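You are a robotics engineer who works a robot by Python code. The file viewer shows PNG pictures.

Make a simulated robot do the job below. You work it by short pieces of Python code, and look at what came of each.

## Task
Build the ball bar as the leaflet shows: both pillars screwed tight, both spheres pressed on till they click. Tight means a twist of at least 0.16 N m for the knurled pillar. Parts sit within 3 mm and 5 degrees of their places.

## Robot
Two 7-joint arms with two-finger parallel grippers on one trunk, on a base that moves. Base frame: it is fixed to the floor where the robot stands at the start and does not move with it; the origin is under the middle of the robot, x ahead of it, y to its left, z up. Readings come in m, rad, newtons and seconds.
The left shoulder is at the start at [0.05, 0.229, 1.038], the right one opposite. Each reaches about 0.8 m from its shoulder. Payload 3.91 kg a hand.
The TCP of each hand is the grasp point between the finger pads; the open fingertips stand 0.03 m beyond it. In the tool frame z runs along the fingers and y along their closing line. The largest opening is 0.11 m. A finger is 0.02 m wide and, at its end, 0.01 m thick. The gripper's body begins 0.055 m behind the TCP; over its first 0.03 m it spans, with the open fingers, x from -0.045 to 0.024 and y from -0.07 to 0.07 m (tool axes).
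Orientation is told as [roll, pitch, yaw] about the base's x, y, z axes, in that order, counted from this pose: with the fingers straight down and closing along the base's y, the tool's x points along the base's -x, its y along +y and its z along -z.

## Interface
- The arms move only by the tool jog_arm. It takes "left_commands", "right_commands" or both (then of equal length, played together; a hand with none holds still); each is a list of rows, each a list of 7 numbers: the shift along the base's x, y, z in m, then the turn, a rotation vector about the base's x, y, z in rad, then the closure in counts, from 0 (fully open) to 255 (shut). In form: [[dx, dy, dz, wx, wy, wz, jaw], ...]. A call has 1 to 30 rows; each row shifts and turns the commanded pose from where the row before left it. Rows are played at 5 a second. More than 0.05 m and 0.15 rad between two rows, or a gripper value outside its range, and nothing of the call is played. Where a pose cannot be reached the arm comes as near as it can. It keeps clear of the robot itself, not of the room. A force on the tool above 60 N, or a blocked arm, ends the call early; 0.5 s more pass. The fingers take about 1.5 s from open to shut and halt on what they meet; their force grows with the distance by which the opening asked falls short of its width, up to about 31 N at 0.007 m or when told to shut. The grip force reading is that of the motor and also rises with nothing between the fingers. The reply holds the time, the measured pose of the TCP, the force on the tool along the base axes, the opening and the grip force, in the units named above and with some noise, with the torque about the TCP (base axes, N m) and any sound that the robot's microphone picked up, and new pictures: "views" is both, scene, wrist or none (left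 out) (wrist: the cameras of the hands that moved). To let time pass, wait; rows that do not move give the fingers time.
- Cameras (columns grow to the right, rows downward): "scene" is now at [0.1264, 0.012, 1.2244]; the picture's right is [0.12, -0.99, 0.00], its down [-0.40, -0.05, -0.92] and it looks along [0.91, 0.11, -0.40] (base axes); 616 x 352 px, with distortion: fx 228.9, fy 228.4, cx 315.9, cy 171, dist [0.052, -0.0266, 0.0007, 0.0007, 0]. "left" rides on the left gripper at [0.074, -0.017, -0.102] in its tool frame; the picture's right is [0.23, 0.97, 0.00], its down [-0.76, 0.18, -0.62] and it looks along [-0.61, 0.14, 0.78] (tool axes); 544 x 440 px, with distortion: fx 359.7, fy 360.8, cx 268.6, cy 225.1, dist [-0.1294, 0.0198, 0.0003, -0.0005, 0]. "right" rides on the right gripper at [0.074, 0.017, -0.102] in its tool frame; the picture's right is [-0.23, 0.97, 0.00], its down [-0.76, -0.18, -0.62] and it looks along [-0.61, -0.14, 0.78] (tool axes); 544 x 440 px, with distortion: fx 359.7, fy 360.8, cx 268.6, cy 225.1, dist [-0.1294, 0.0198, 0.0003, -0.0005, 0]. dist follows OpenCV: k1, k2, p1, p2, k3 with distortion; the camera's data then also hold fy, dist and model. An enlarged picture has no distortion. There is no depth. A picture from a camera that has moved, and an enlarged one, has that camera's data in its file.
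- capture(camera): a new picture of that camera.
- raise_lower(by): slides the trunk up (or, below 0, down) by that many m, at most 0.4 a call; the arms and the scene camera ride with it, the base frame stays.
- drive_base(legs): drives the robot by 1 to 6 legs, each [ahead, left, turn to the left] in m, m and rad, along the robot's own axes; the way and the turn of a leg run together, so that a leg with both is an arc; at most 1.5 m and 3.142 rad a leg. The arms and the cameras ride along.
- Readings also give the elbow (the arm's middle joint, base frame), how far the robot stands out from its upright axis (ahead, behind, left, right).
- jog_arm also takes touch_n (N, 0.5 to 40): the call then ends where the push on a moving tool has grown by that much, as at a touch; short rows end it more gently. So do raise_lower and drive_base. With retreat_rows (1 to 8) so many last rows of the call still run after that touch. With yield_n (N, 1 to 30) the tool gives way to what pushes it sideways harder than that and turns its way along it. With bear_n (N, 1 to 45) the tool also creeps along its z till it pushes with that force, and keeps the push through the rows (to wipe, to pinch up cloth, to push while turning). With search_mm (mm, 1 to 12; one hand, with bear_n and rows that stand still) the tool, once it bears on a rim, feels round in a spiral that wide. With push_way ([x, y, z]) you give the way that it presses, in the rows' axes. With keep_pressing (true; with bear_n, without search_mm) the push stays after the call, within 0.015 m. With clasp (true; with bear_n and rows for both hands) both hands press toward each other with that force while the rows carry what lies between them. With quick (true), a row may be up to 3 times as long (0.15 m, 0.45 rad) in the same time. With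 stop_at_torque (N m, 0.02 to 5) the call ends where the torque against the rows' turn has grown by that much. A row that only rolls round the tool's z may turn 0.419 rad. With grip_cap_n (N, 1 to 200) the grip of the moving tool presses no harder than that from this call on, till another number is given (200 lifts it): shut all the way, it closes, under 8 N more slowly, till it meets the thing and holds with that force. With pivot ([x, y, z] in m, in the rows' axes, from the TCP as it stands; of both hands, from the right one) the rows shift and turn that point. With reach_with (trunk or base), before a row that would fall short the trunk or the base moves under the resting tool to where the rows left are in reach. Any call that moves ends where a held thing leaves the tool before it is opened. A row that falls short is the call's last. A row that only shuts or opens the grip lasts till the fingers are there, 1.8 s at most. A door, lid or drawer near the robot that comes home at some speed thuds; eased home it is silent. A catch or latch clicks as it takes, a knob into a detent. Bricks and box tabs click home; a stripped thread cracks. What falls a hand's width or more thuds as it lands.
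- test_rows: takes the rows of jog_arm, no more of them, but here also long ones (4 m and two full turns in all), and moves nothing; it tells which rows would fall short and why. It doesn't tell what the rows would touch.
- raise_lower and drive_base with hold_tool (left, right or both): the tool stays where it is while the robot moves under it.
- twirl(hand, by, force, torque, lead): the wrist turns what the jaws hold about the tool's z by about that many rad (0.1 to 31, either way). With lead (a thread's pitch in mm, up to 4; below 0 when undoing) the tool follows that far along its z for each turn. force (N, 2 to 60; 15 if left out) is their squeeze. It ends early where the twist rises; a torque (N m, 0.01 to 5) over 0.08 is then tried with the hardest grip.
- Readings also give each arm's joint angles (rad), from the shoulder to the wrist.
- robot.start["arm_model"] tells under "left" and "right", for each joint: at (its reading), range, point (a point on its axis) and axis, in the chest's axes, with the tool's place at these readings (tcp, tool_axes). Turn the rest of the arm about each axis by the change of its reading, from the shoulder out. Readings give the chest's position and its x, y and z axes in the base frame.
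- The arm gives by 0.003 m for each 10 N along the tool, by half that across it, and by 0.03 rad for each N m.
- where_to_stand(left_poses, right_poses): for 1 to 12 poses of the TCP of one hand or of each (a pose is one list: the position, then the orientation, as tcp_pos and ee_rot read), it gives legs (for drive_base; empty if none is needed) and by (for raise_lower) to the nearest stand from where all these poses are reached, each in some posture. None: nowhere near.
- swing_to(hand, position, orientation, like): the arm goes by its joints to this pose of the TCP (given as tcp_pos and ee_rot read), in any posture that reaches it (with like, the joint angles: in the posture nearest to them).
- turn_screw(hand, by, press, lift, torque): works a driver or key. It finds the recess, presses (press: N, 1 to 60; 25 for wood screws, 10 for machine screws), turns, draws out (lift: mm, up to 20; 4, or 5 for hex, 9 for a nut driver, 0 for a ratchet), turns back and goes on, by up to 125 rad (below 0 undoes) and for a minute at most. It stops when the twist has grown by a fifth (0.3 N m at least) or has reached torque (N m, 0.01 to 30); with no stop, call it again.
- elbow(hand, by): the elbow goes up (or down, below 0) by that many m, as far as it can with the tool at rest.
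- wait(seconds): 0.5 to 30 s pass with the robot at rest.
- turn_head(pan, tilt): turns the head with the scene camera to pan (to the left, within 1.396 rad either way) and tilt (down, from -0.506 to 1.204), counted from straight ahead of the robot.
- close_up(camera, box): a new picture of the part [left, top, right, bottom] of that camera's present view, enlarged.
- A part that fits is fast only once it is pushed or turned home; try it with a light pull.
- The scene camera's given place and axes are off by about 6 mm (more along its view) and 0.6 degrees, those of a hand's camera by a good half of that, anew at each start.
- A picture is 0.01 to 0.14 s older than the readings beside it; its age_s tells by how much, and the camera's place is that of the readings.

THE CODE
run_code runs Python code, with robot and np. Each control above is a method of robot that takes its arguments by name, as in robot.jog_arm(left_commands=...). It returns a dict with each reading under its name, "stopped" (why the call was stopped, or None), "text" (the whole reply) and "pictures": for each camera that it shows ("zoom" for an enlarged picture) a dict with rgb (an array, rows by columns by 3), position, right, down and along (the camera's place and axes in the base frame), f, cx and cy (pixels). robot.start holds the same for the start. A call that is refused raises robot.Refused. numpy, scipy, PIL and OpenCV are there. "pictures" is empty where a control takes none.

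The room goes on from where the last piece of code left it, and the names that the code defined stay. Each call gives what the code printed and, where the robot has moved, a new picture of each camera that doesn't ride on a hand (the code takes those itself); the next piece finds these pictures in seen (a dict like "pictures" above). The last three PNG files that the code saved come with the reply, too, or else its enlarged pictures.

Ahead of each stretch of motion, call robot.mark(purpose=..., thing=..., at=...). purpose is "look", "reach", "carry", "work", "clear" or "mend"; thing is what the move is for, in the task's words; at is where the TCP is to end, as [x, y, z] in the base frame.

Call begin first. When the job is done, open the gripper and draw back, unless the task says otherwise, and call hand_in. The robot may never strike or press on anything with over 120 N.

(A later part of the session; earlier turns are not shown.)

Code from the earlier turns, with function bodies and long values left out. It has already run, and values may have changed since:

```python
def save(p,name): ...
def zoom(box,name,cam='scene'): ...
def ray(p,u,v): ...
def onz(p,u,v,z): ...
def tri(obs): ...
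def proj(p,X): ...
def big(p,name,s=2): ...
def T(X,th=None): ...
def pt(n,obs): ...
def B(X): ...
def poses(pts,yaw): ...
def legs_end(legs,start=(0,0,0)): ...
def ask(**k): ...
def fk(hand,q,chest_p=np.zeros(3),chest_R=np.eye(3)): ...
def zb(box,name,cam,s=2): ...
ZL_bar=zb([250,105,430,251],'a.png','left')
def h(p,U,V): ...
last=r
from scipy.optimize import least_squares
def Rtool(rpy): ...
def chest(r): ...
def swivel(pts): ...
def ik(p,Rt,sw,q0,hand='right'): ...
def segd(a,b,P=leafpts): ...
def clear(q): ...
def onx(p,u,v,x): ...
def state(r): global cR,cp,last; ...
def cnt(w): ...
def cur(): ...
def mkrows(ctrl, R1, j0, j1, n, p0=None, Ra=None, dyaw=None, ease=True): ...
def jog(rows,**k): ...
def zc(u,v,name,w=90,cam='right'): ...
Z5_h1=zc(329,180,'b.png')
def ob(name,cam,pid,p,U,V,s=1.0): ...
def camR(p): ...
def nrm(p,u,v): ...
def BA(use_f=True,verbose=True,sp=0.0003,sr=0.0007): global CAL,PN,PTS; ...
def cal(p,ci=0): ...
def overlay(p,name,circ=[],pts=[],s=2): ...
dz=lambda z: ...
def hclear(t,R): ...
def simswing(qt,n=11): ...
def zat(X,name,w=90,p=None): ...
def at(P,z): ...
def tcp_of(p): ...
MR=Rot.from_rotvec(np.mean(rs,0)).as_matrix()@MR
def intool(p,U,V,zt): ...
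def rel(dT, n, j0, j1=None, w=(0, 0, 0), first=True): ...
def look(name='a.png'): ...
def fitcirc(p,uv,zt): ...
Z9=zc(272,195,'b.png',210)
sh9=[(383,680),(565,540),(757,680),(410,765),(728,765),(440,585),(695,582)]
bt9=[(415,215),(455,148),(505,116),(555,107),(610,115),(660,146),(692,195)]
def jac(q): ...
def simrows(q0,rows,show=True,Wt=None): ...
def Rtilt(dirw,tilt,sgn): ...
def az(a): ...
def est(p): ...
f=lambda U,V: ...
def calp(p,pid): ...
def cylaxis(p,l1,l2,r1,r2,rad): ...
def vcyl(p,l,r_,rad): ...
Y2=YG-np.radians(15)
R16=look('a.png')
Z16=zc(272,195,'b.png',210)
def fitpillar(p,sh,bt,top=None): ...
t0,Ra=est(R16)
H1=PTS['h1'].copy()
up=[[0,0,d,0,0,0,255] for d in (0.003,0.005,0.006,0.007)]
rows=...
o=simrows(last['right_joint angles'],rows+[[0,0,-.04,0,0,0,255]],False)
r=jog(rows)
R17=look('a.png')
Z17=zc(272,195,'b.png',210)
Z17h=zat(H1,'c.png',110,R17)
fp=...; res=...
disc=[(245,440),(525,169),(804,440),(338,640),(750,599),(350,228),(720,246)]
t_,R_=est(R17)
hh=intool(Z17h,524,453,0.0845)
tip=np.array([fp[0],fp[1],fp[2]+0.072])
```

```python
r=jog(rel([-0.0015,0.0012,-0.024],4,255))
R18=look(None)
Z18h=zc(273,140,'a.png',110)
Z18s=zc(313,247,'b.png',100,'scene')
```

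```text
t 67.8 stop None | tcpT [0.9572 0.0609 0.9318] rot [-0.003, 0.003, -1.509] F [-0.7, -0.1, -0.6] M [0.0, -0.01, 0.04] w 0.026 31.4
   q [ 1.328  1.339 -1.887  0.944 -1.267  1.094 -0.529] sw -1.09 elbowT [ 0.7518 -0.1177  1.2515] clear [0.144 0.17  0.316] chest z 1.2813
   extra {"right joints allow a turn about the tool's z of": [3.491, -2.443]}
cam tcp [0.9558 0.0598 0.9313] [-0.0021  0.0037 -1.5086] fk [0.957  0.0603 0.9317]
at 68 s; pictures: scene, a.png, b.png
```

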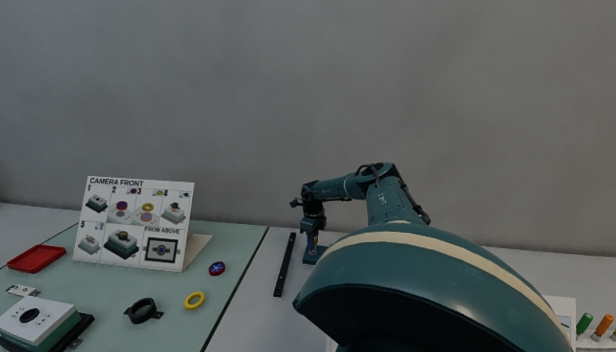

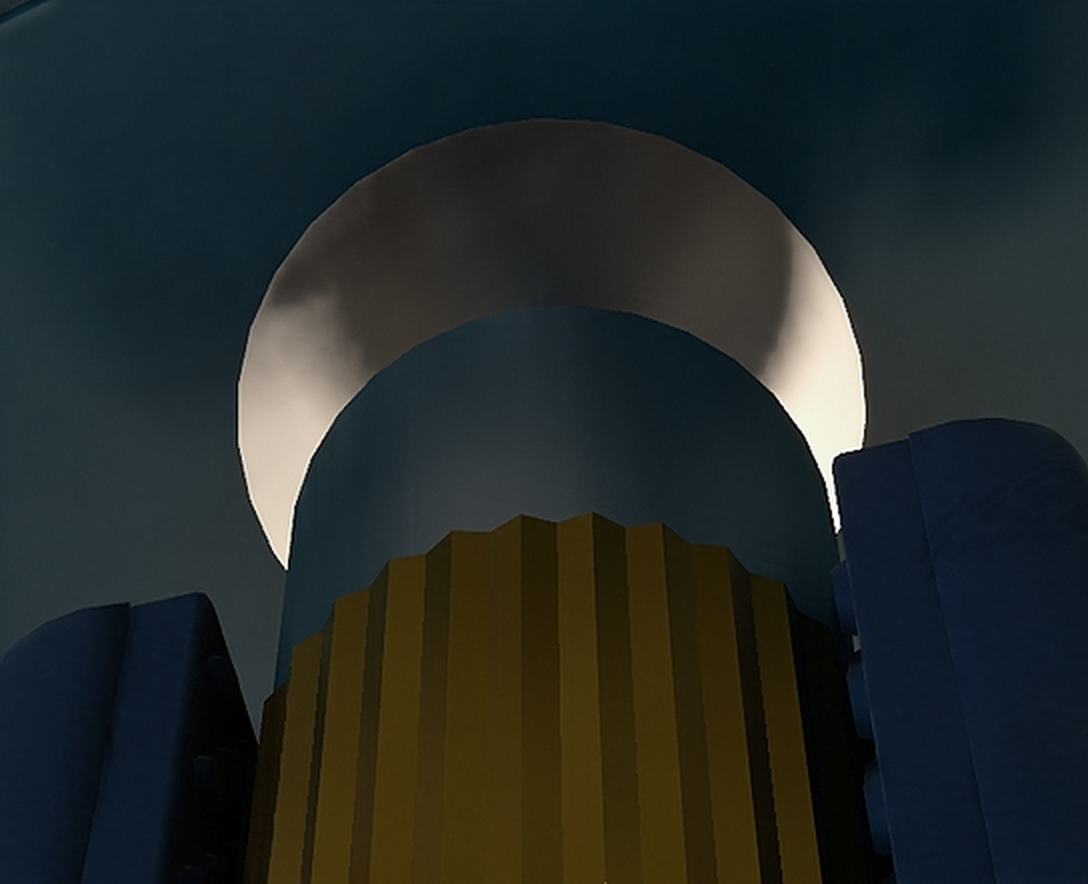

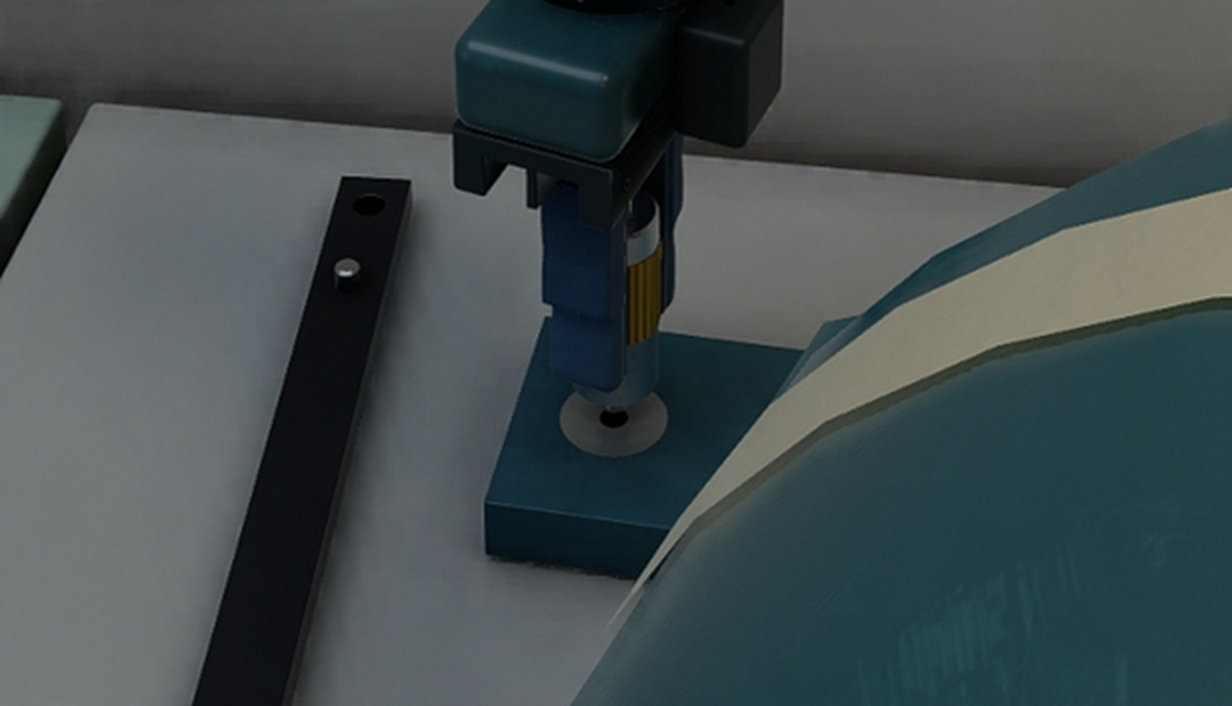

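```python
disc=[(237,415),(286,568),(275,275),(355,185),(550,118),(780,207),(843,298),(867,410)]
for zt in (0.059,0.060,0.061): print(zt,fitcirc(Z18h,disc,zt))
print(fitcirc(Z18h,[(294,505),(340,412),(420,342),(565,306),(690,333),(770,393),(827,490)],0.0438))
c=fitcirc(Z18h,disc,0.060)[0]; t_,R_=est(R18); d=T(R_@np.array([c[0]-fp[0],c[1]-fp[1],0])); print(d)
assert np.linalg.norm(d)<0.002
rows=[list(map(float,B([d[0],d[1],-0.001])))+[0,0,0,255]]+[[0,0,-0.001,0,0,0,255]]*9
r=jog(rows,touch_n=4)
R19=look(None)
Z19h=zc(273,140,'a.png',110)
Z19s=zc(313,247,'b.png',100,'scene')
```

```text
0.059 (array([ 0.0001, -0.0003,  0.0159]), np.float64(5.88047064874371e-05))
0.06 (array([-0.0004, -0.0004,  0.016 ]), np.float64(5.9160535153608e-05))
0.061 (array([-0.0008, -0.0005,  0.0161]), np.float64(5.951636416749034e-05))
(array([-0.    , -0.    ,  0.0129]), np.float64(4.5481655627939085e-05))
[-0.0005 -0.0002 -0.    ]
t 70.1 stop None | tcpT [0.9562 0.061  0.9234] rot [0.0, 0.006, -1.508] F [1.8, 2.0, 0.4] M [0.06, -0.06, -0.02] w 0.026 31.1
   q [ 1.304  1.33  -1.888  0.941 -1.255  1.068 -0.531] sw -1.07 elbowT [ 0.7504 -0.1139  1.2507] clear [0.142 0.167 0.314] chest z 1.2813
   extra {"right joints allow a turn about the tool's z of": [3.491, -2.443]}
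cam tcp [0.955  0.0601 0.9229] [ 0.0012  0.0038 -1.5061] fk [0.9552 0.0611 0.9229]
at 70 s; pictures: scene, a.png, b.png
```

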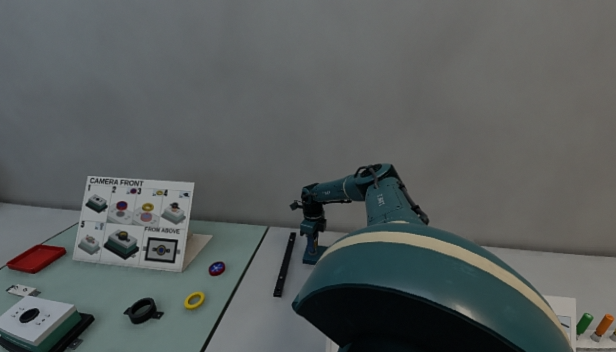

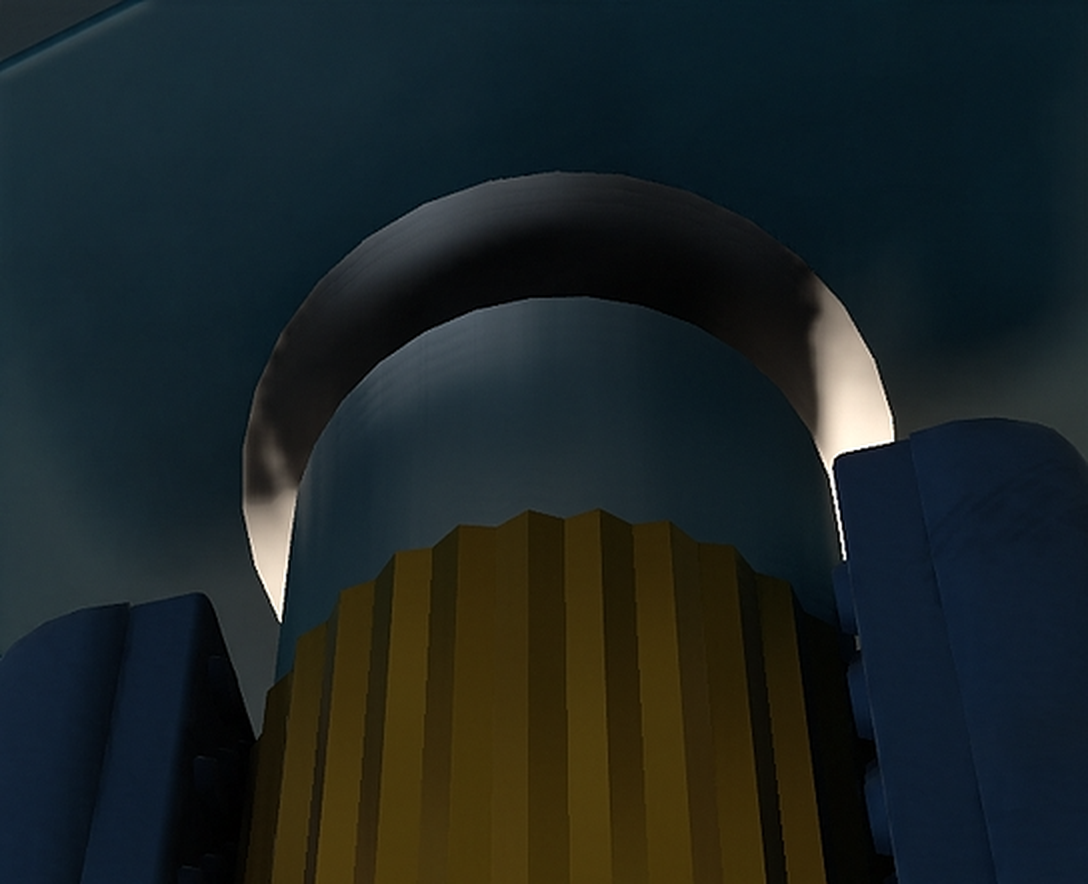

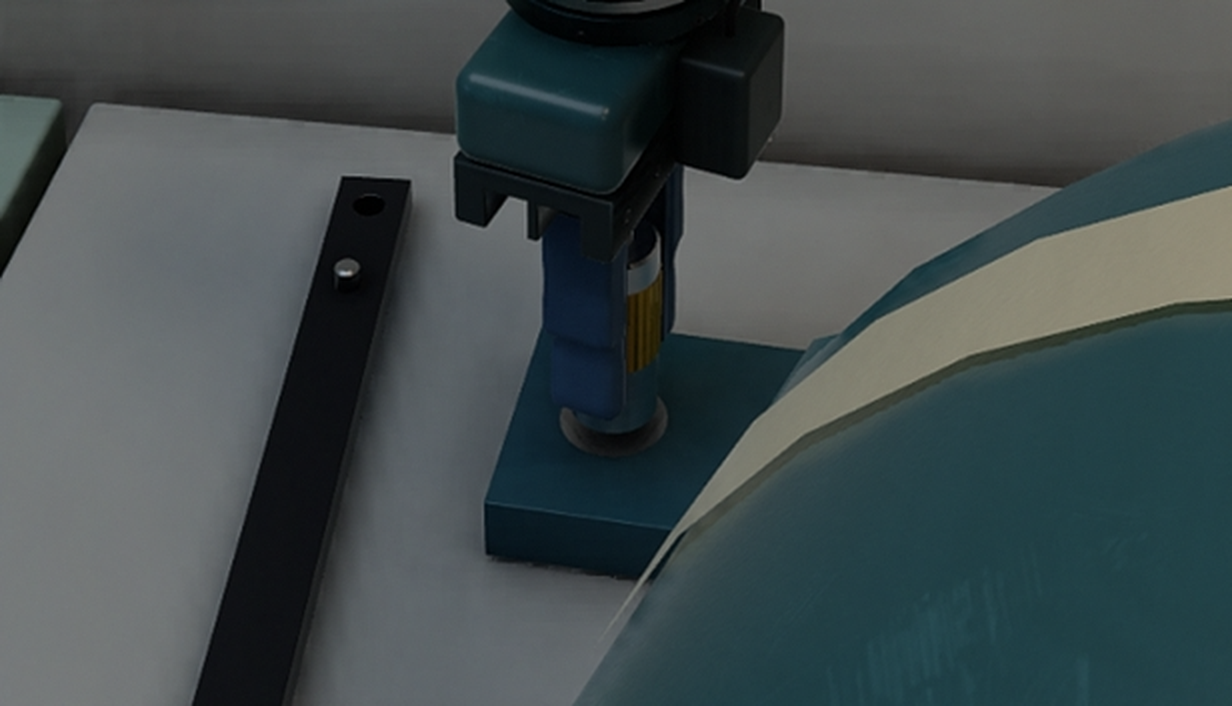

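```python
robot.mark(purpose='work',thing='first pillar, screwed into the base',at=[float(v) for v in at(H1,0.915)])
rows=[[0.0003,0.0003,-0.001,0,0,0,255]]+[[0,0,-0.001,0,0,0,255]]*6
r=jog(rows,touch_n=4)
R20=look(None)
Z20h=zc(273,140,'a.png',110)
```

```text
t 71.0 stop stopped in row 2 (right hand): the force on the tool changed by as much as was asked; the commanded pose now lies on the row's line, as far along as the tool got | tcpT [0.9562 0.061  0.9213] rot [-0.001, 0.005, -1.506] F [1.4, 2.1, 0.0] M [0.02, -0.04, 0.03] w 0.0259 31.2
   q [ 1.299  1.323 -1.888  0.929 -1.246  1.068 -0.538] sw -1.06 elbowT [ 0.7537 -0.1128  1.2503] clear [0.141 0.166 0.315] chest z 1.2813
   extra {"right joints allow a turn about the tool's z of": [3.491, -2.443], 'stopped in row 2 (right hand)': "the force on the tool changed by as much as was asked; the commanded pose now lies on the row's line, as far along as the tool got"}
cam tcp [0.9554 0.06   0.9209] [-0.0027  0.0033 -1.5055] fk [0.9556 0.0617 0.9217]
at 71 s; pictures: scene, a.png
```

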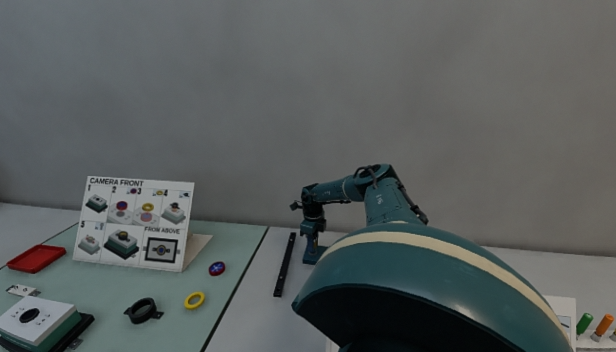

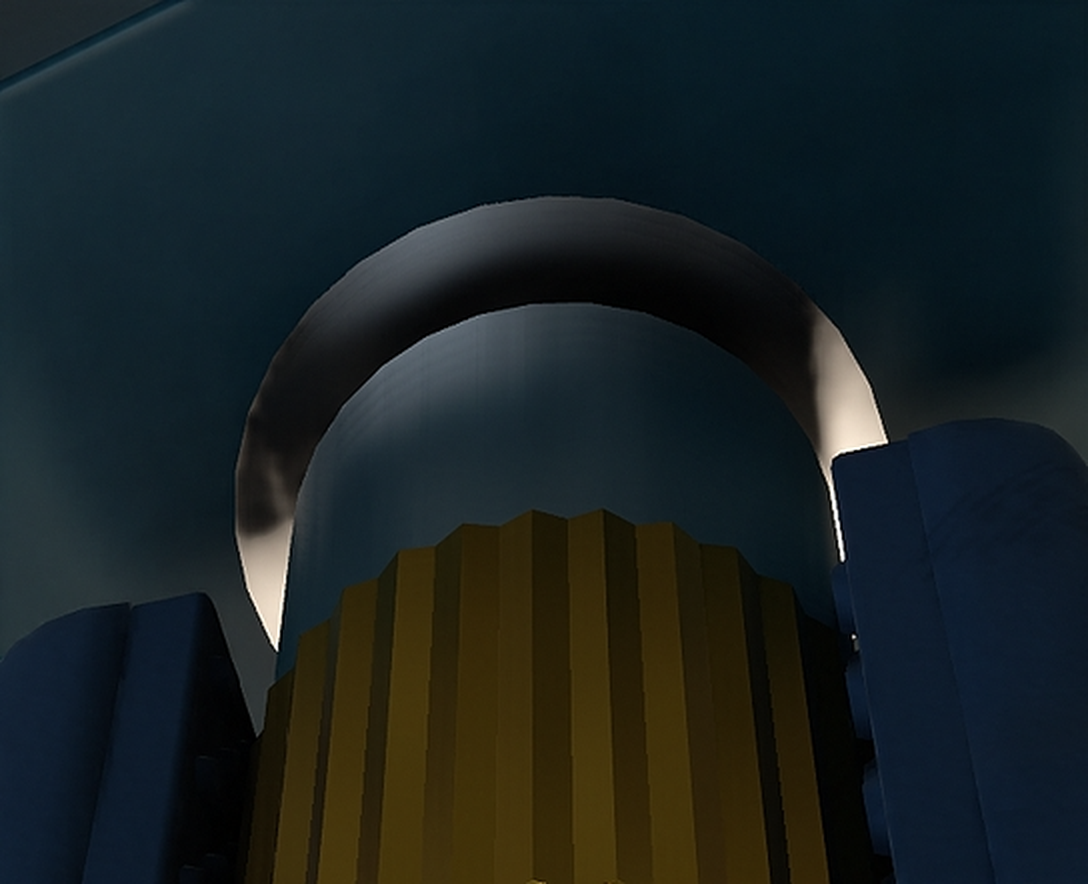

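```python
r=robot.twirl(hand='right',by=12,force=15,torque=0.25,lead=1.25); state(r)
R21=look('a.png')
Z21h=zc(273,140,'b.png',110)
Z21s=zc(313,247,'c.png',100,'scene')
```

```text
t 96.1 stop None | tcpT [0.9564 0.0613 0.9187] rot [0.004, -0.005, 2.199] F [0.5, -0.4, 0.2] M [0.0, 0.02, 0.0] w 0.041 0.0
   q [ 0.794  1.304 -1.143  0.913 -1.511  1.197  2.059] sw -1.35 elbowT [ 0.7459 -0.1228  1.22  ] clear [0.118 0.138 0.316] chest z 1.2817
   extra {'left_mean force': [-0.06, 0.13, 0.23], 'right_mean force': [0.28, 0.24, 0.39], 'fingers rolled': 12.008, 'strokes': 5}
cam tcp [0.9549 0.0621 0.9189] [ 0.0026 -0.0039  2.2008] fk [0.9552 0.0623 0.9191]
at 96 s; pictures: scene, a.png, b.png, c.png
```

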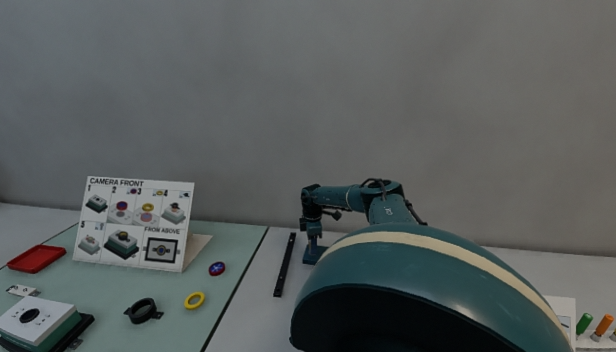

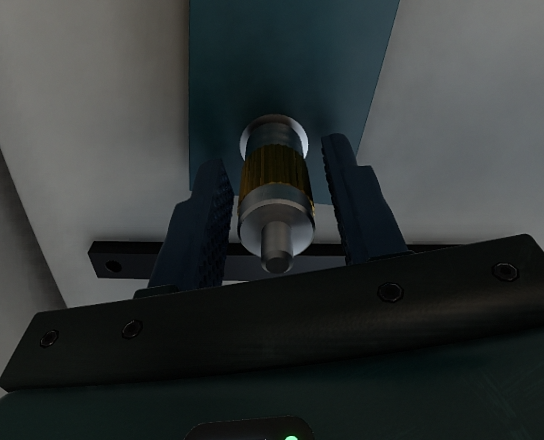

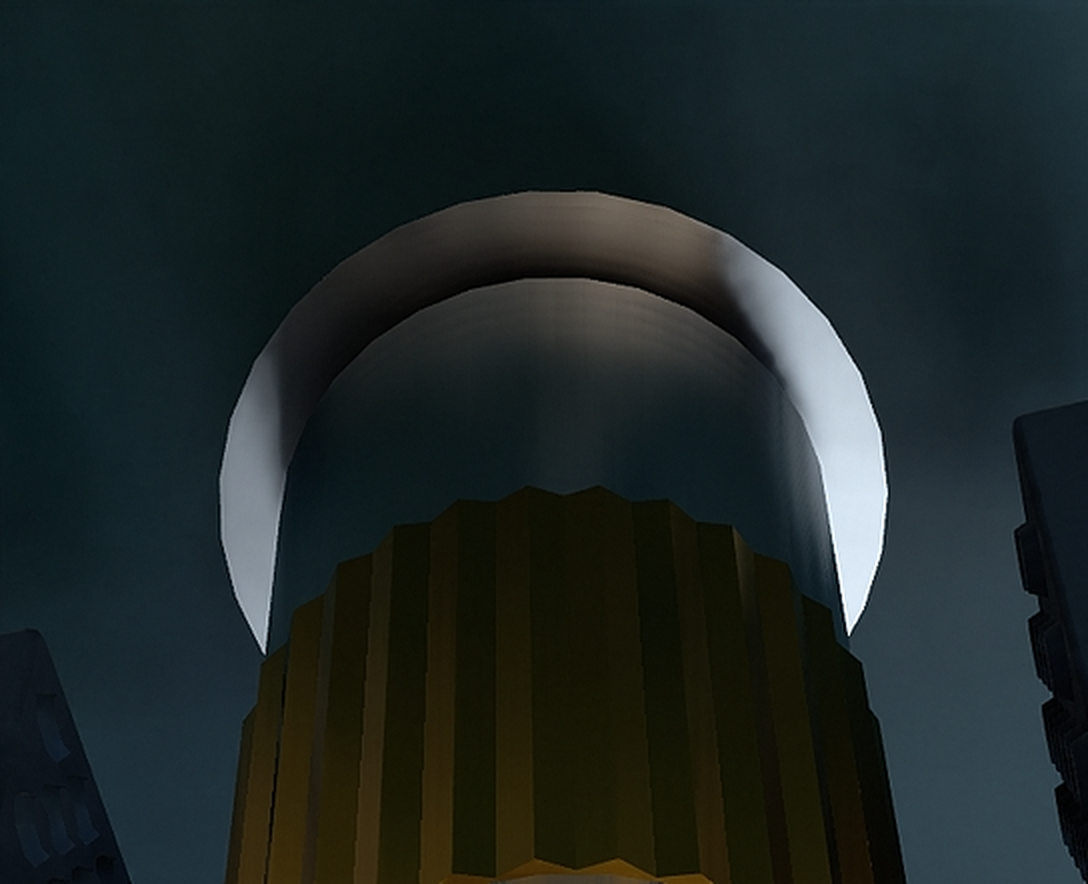

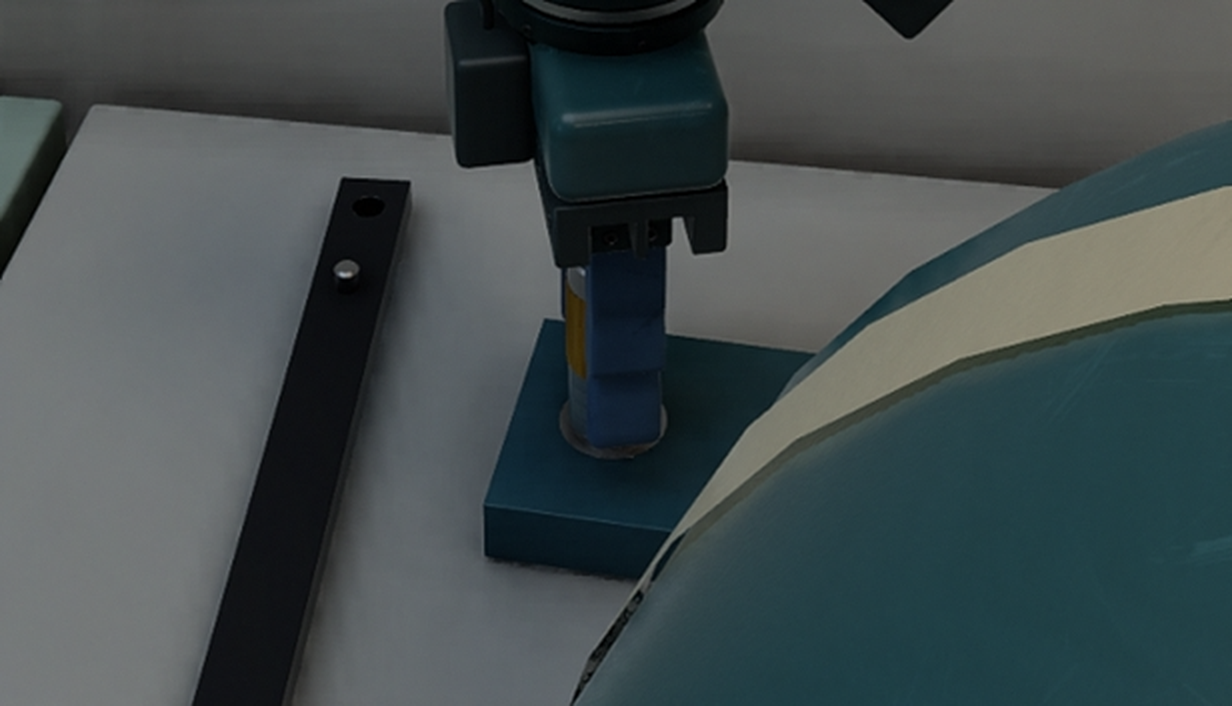

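```python
def gap(p,disc,bt):
    def f(x):
        return np.array([np.linalg.norm(intool(p,U,V,x[2])[:2]-x[:2])-0.01597 for U,V in disc]+[np.linalg.norm(intool(p,U,V,x[2]-x[3])[:2]-x[:2])-0.01295 for U,V in bt])*1e3
    s=least_squares(f,[0,0,0.05,0.003],x_scale=1e-3); return s.x,np.abs(s.fun).max()
print(gap(Z20h,[(235,500),(277,650),(274,355),(355,264),(565,196),(770,265),(835,327),(887,441)],[(297,500),(343,407),(422,339),(565,302),(690,328),(773,389),(828,480)]))
print(gap(Z21h,[(219,500),(264,652),(258,357),(332,272),(563,191),(783,273),(862,375),(888,490),(850,634)],[(287,470),(330,383),(415,313),(560,277),(690,306),(775,375),(820,462)]))
Z21b=zc(118,262,'a.png',90)
Z21c=zc(190,180,'b.png',90)
```

```text
(array([-0.0002,  0.0001,  0.0494,  0.0048]), np.float64(0.11977677559486116))
(array([ 0.001 , -0.0001,  0.0471,  0.0023]), np.float64(0.096019721683379))
at 96 s; pictures: a.png, b.png
```

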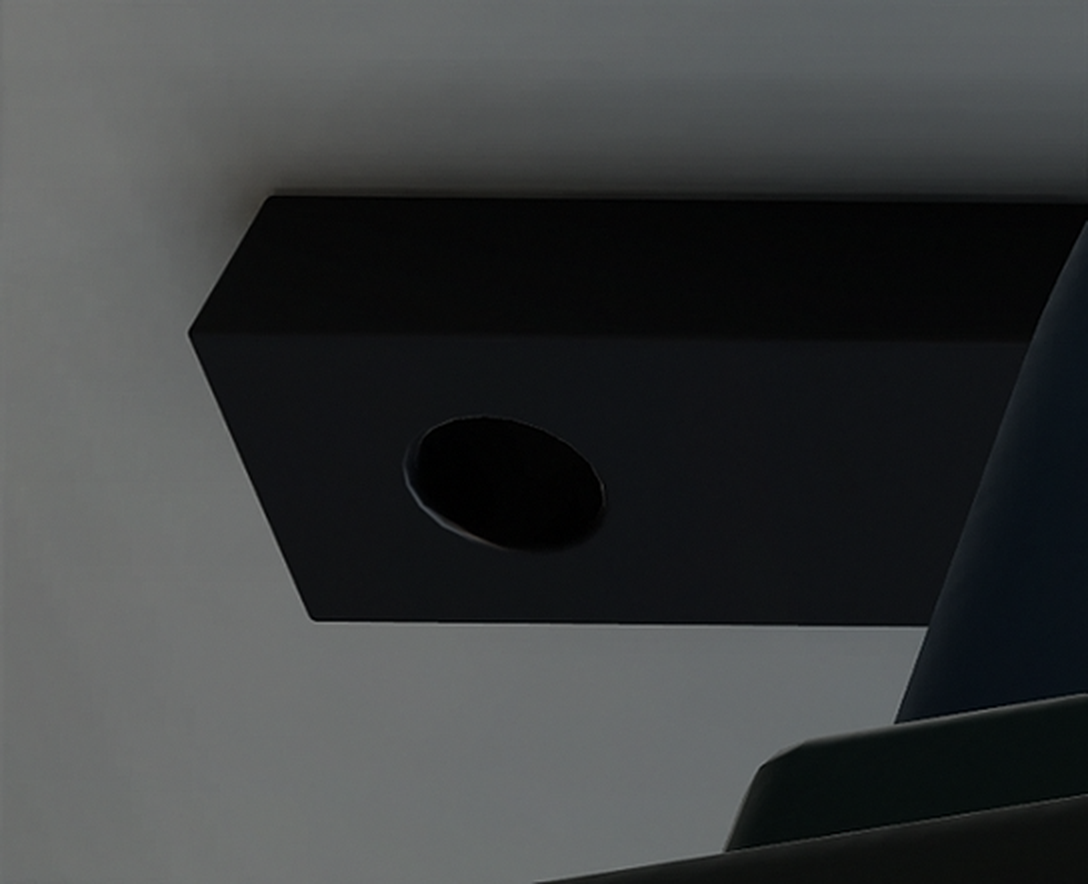

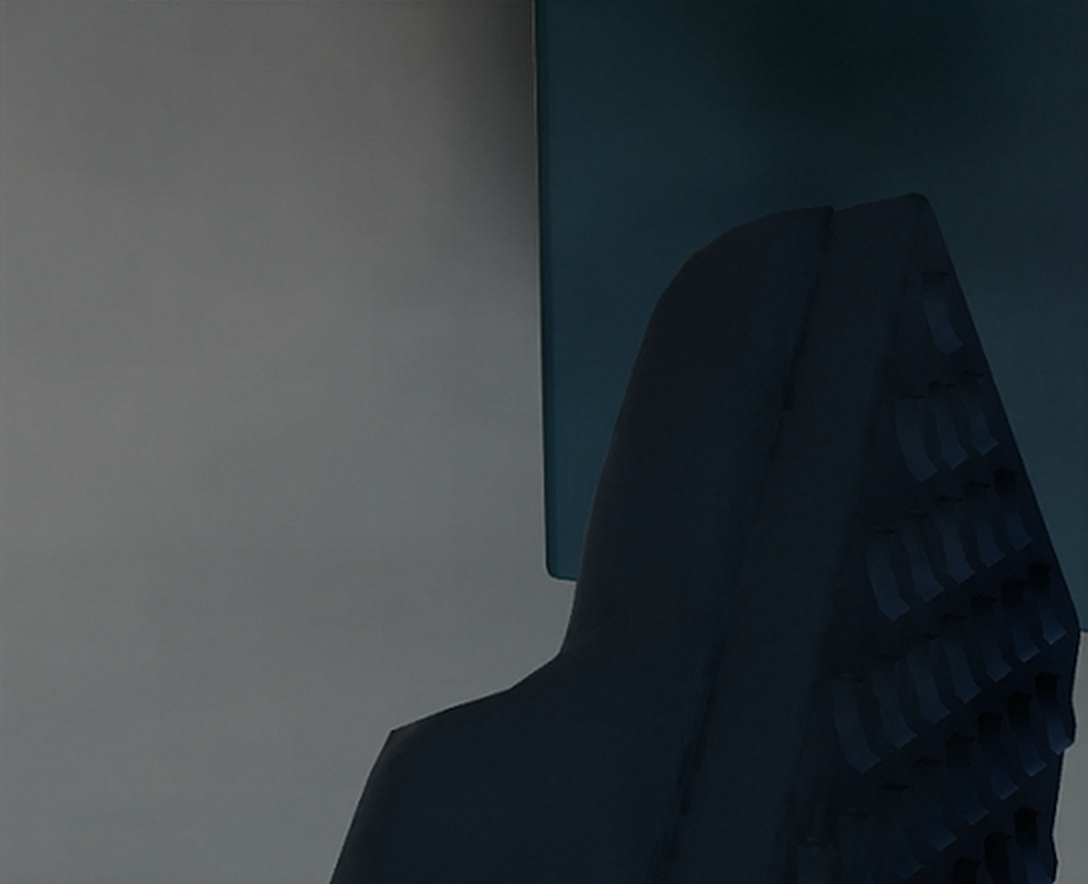

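```python
ob('barB','R',21,Z21b,505,484,3); ob('barB','L',3,ZL_bar,503,806)
r=robot.elbow(hand='right',by=0.033); state(r)
r=robot.twirl(hand='right',by=20,force=15,torque=0.25,lead=1.25); state(r)
print([l for l in last['text'].split('\n') if not l.startswith(('left','right','chest'))])
R22=look('a.png')
Z22h=zc(273,140,'b.png',110)
Z22s=zc(313,247,'c.png',100,'scene')
```

```text
t 97.6 stop None | tcpT [0.9564 0.0617 0.9189] rot [0.003, -0.006, 2.202] F [0.3, -1.1, -0.3] M [-0.01, 0.03, -0.02] w 0.041 0.1
   q [ 1.274  1.314 -1.862  0.915 -1.248  1.075  2.032] sw -1.07 elbowT [ 0.7531 -0.109   1.2454] clear [0.139 0.163 0.314] chest z 1.2805
t 136.2 stop the twist at the wrist rose to the torque asked for | tcpT [0.9554 0.0612 0.9176] rot [0.001, 0.001, -1.509] F [-0.5, 0.0, 0.5] M [0.0, 0.0, 0.01] w 0.0405 0.1
   q [ 0.731  1.297 -1.052  0.915 -1.552  1.21  -0.508] sw -1.39 elbowT [ 0.7452 -0.1253  1.2111] clear [0.113 0.133 0.314] chest z 1.2806
   extra {'left_mean force': [0.04, -0.02, 0.16], 'right_mean force': [0.06, -0.13, 0.13], 'fingers rolled': 13.09, 'strokes': 7}
['time_s: 136.2', 'trunk travel left (down, up): [-0.501, 0.002]', 'robot x, y, heading: [0.2225, -0.0005, 1.567]', 'stands out: [0.471, 0.295, 0.512, 0.719]', 'head pan, tilt: [-1.098, 0.4]', 'fingers rolled: 13.09', 'strokes: 7', 'stopped: the twist at the wrist rose to the torque asked for']
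cam tcp [0.9558 0.0603 0.9178] [-0.0006 -0.     -1.5099] fk [0.9543 0.0607 0.9165]
at 136 s; pictures: scene, a.png, b.png, c.png
```

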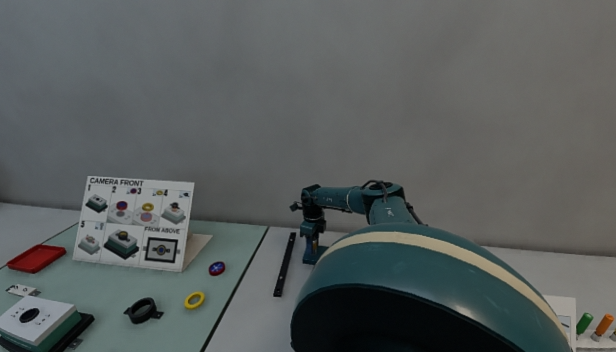

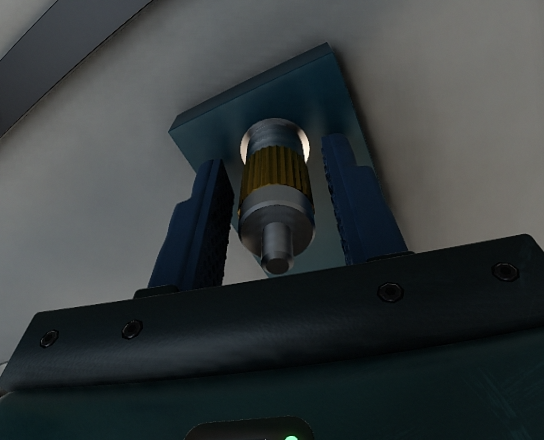

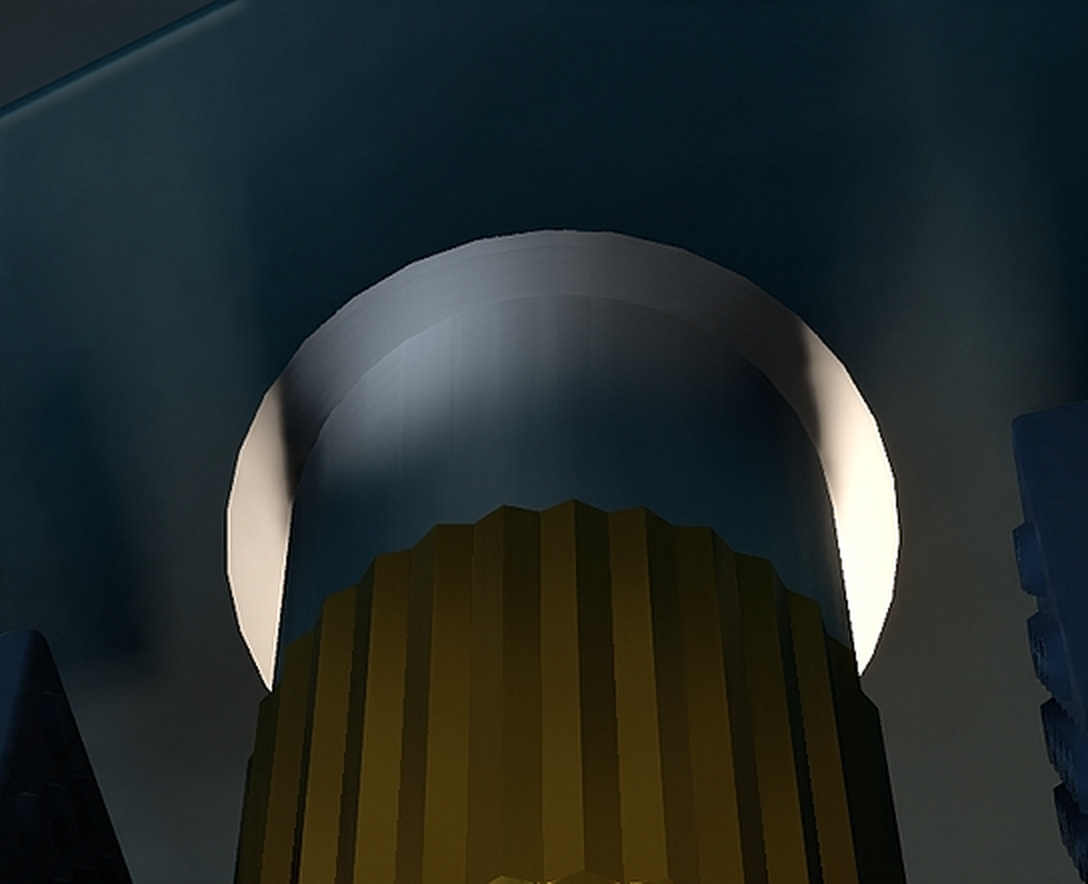

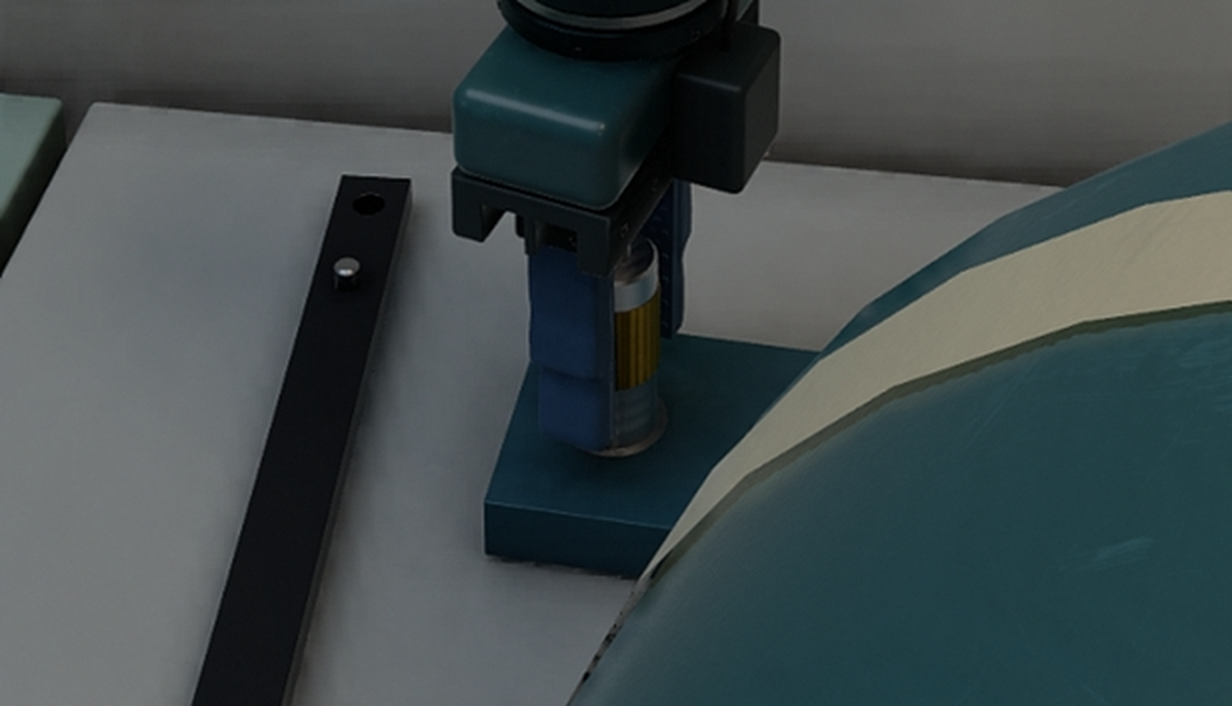

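```python
print(gap(Z22h,[(226,535),(271,690),(262,400),(350,300),(570,229),(785,303),(870,405),(900,520),(860,673)],[(293,500),(335,405),(420,332),(565,294),(695,323),(780,390),(830,485)]))
Z22=zc(272,195,None,210)
t0,Ra=est(R22)
G2=PTS['p2'].copy()
up=[[0,0,d,0,0,0,cnt(.05)] for d in (0.008,0.016,0.02,0.02)]
rows=mkrows([t0+dz(0.105),B([.80,-.08,1.02]),at(G2,1.03),at(G2,0.975)],Rtool([0,0,Y2]),cnt(.05),cnt(.05),15,p0=t0+dz(.064),Ra=Ra)
o=simrows(last['right_joint angles'],up+rows+[[0,0,-.033,0,0,0,0]]*2)
print(robot.test_rows(right_commands=up+rows)['text'])
```

```text
(array([0.0001, 0.0001, 0.0448, 0.0001]), np.float64(0.09594645791772063))
[0.9543 0.0607 0.9245] [ 0.74  1.31 -1.05  0.94 -1.55  1.22 -0.5 ] sw -1.39 ez 1.216 [0.116 0.136 0.314] 0.258 err 0.0000
[0.9543 0.0607 0.9405] [ 0.76  1.34 -1.04  0.97 -1.56  1.25 -0.48] sw -1.40 ez 1.224 [0.122 0.142 0.314] 0.252 err 0.0000
[0.9543 0.0607 0.9605] [ 0.78  1.37 -1.03  1.01 -1.56  1.29 -0.47] sw -1.42 ez 1.233 [0.128 0.149 0.314] 0.245 err 0.0000
[0.9543 0.0607 0.9805] [ 0.81  1.4  -1.02  1.04 -1.57  1.34 -0.46] sw -1.45 ez 1.240 [0.134 0.156 0.314] 0.239 err 0.0000
[0.9529 0.0594 0.9866] [ 0.81  1.42 -1.02  1.07 -1.57  1.35 -0.45] sw -1.45 ez 1.244 [0.136 0.158 0.312] 0.236 err 0.0000
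[0.9473 0.0543 0.9934] [ 0.8   1.46 -1.02  1.12 -1.55  1.34 -0.43] sw -1.43 ez 1.252 [0.142 0.164 0.305] 0.228 err 0.0000
[0.9363 0.0438 1.0001] [ 0.77  1.53 -1.03  1.22 -1.51  1.31 -0.39] sw -1.37 ez 1.265 [0.152 0.174 0.292] 0.215 err 0.0000
[0.9193 0.0275 1.0061] [ 0.73  1.62 -1.07  1.35 -1.45  1.26 -0.35] sw -1.28 ez 1.286 [0.167 0.19  0.273] 0.195 err 0.0000
[0.8972 0.0057 1.0109] [ 0.71  1.74 -1.12  1.49 -1.4   1.18 -0.32] sw -1.18 ez 1.313 [0.185 0.205 0.248] 0.172 err 0.0000
[ 0.8718 -0.0203  1.0144] [ 0.69  1.86 -1.2   1.65 -1.36  1.09 -0.29] sw -1.07 ez 1.340 [0.204 0.21  0.222] 0.146 err 0.0000
[ 0.8452 -0.0485  1.0164] [ 0.7   1.98 -1.28  1.79 -1.34  1.   -0.28] sw -0.98 ez 1.366 [0.22  0.203 0.195] 0.12 err 0.0000
[ 0.8198 -0.0767  1.0167] [ 0.7   2.09 -1.36  1.9  -1.33  0.91 -0.29] sw -0.90 ez 1.387 [0.234 0.188 0.17 ] 0.095 err 0.0000
[ 0.7975 -0.1028  1.0152] [ 0.71  2.17 -1.45  2.   -1.34  0.84 -0.3 ] sw -0.83 ez 1.403 [0.244 0.171 0.148] 0.074 err 0.0000
[ 0.7796 -0.1249  1.0118] [ 0.71  2.23 -1.52  2.06 -1.36  0.77 -0.32] sw -0.78 ez 1.414 [0.25  0.154 0.13 ] 0.058 err 0.0000
[ 0.7664 -0.1422  1.0064] [ 0.71  2.27 -1.59  2.1  -1.38  0.72 -0.33] sw -0.73 ez 1.420 [0.253 0.14  0.117] 0.049 err 0.0000
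[ 0.7578 -0.1542  0.9993] [ 0.72  2.29 -1.64  2.12 -1.4   0.67 -0.34] sw -0.69 ez 1.422 [0.255 0.129 0.108] 0.045 err 0.0000
[ 0.7531 -0.1614  0.9908] [ 0.71  2.28 -1.68  2.12 -1.43  0.64 -0.34] sw -0.66 ez 1.421 [0.254 0.121 0.103] 0.044 err 0.0000
[ 0.751  -0.1647  0.9819] [ 0.71  2.27 -1.71  2.11 -1.45  0.61 -0.33] sw -0.64 ez 1.418 [0.253 0.115 0.101] 0.046 err 0.0000
[ 0.7505 -0.1655  0.9738] [ 0.71  2.24 -1.73  2.11 -1.47  0.58 -0.31] sw -0.62 ez 1.413 [0.25  0.111 0.101] 0.05 err 0.0000
[ 0.7505 -0.1655  0.9408] [ 0.7   2.14 -1.8   2.05 -1.56  0.5  -0.23] sw -0.56 ez 1.394 [0.239 0.1   0.101] 0.065 err 0.0000
[ 0.7505 -0.1655  0.9078] [ 0.69  2.04 -1.86  1.99 -1.64  0.43 -0.14] sw -0.50 ez 1.371 [0.225 0.093 0.103] 0.079 err 0.0000
every row is in reach
at 136 s; pictures: scene, 210_zoom.png
```

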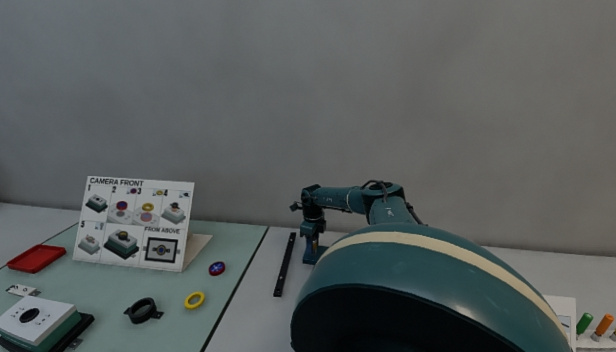

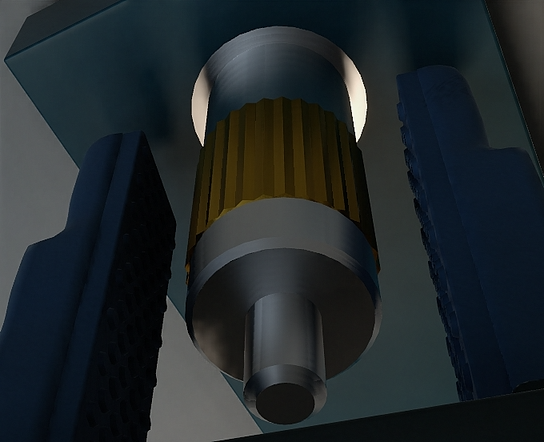

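```python
ob('pin1','R',22,Z22,286*2,403.5*2,1.5)
rows=mkrows([t0+dz(0.095),B([.80,-.08,1.0]),at(G2,1.0),at(G2,0.962)],Rtool([0,0,Y2]),cnt(.05),cnt(.05),14,p0=t0+dz(.064),Ra=Ra)
robot.mark(purpose='clear',thing='first pillar',at=[float(v) for v in t0+dz(.064)])
r=jog(up)
robot.mark(purpose='reach',thing='second pillar',at=[float(v) for v in at(G2,0.91)])
r=jog(rows)
R23=look('a.png')
Z23=zat(PTS['p2']-dz(.03),'b.png',170,R23)
print(proj(cal(Z23),PTS['p2'])*2)
```

```text
t 137.5 stop None | tcpT [0.9568 0.0617 0.982 ] rot [0.001, 0.001, -1.509] F [0.8, 0.2, 0.5] M [0.0, 0.02, 0.03] w 0.0498 0.1
   q [ 0.806  1.398 -1.012  1.038 -1.574  1.339 -0.459] sw -1.46 elbowT [ 0.7489 -0.143   1.2407] clear [0.133 0.155 0.315] chest z 1.2806
   extra {"right joints allow a turn about the tool's z of": [3.316, -2.443]}
t 140.6 stop None | tcpT [ 0.7528 -0.1649  0.9621] rot [0.001, 0.001, -1.509] F [-0.2, -0.3, -0.2] M [-0.02, -0.02, -0.01] w 0.0498 0.0
   q [ 0.642  2.201 -1.73   2.089 -1.477  0.513 -0.279] sw -0.56 elbowT [ 0.6555 -0.286   1.4115] clear [0.247 0.106 0.1  ] chest z 1.2802
   extra {"right joints allow a turn about the tool's z of": [5.76, -2.618]}
cam tcp [ 0.7512 -0.1661  0.9618] [ 0.0006 -0.0015 -1.5104] fk [ 0.7504 -0.1657  0.9613]
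[[548.0496 656.3406]]
at 141 s; pictures: scene, a.png, b.png
```

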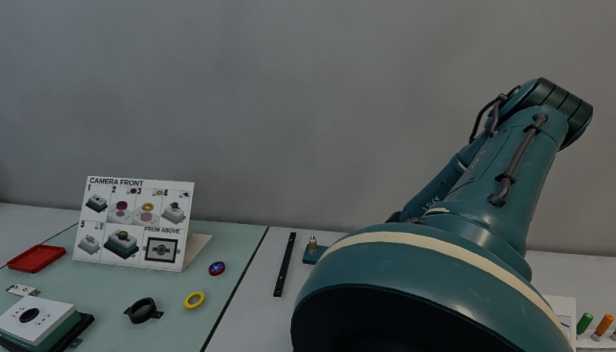

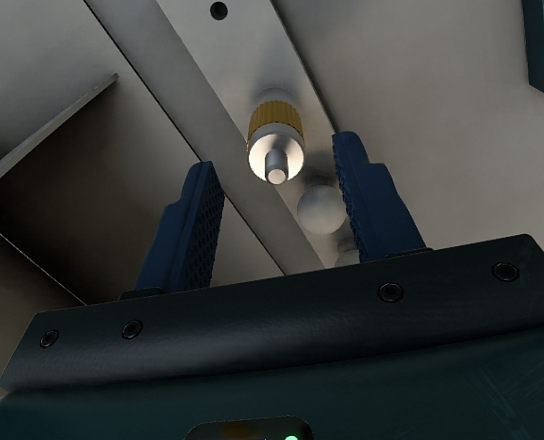

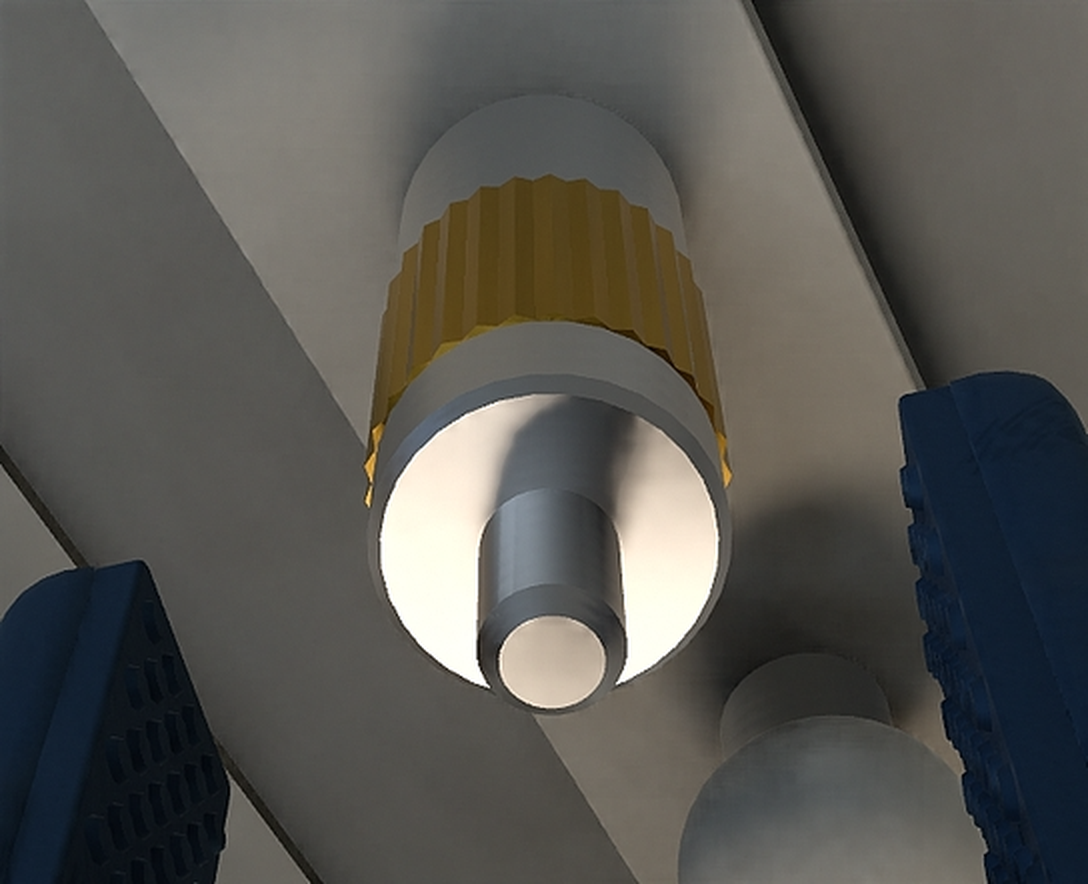

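```python
ob('p2','R',23,Z23,552,662,1.5); ob('rh1','R',23,R23,218.7*2,11*2,0.6); ob('s1','R',23,R23,321.5*2,210*2,1)
fp,res=fitpillar(Z23,[(380,545),(550,393),(719,545),(415,635),(680,640),(430,437),(668,436)],[(402,205),(435,140),(485,105),(545,94),(600,106),(650,145),(677,195)],(552,662)); print(fp,res)
t0,Ra=est(R23)
d=T(Ra@np.array([fp[0],fp[1],0]))+dz(-(fp[2]+0.016)); print(d)
assert np.linalg.norm(d[:2])<0.003
r=jog(rel(d,5,cnt(.05),cnt(.04)))
R24=look(None)
Z24=zc(272,195,'b.png',210)
```

```text
[0.001  0.0006 0.0349] [-0.11 -0.14 -0.01 -0.24 -0.01 -0.08 -0.13  0.1   0.15  0.1   0.02  0.03
 -0.07 -0.01 -0.07  0.03]
[ 0.0009  0.0007 -0.0509]
t 141.9 stop None | tcpT [ 0.7523 -0.1655  0.9096] rot [-0.001, 0.001, -1.511] F [-0.3, 0.2, -0.5] M [0.0, -0.02, 0.0] w 0.0416 0.0
   q [ 0.611  2.037 -1.81   1.993 -1.599  0.394 -0.15 ] sw -0.46 elbowT [ 0.6872 -0.2611  1.3749] clear [0.228 0.095 0.103] chest z 1.2802
   extra {"right joints allow a turn about the tool's z of": [3.142, -2.793]}
cam tcp [ 0.7519 -0.1671  0.9109] [-0.0035 -0.0028 -1.5094] fk [ 0.7518 -0.1662  0.9101]
at 142 s; pictures: scene, b.png
```

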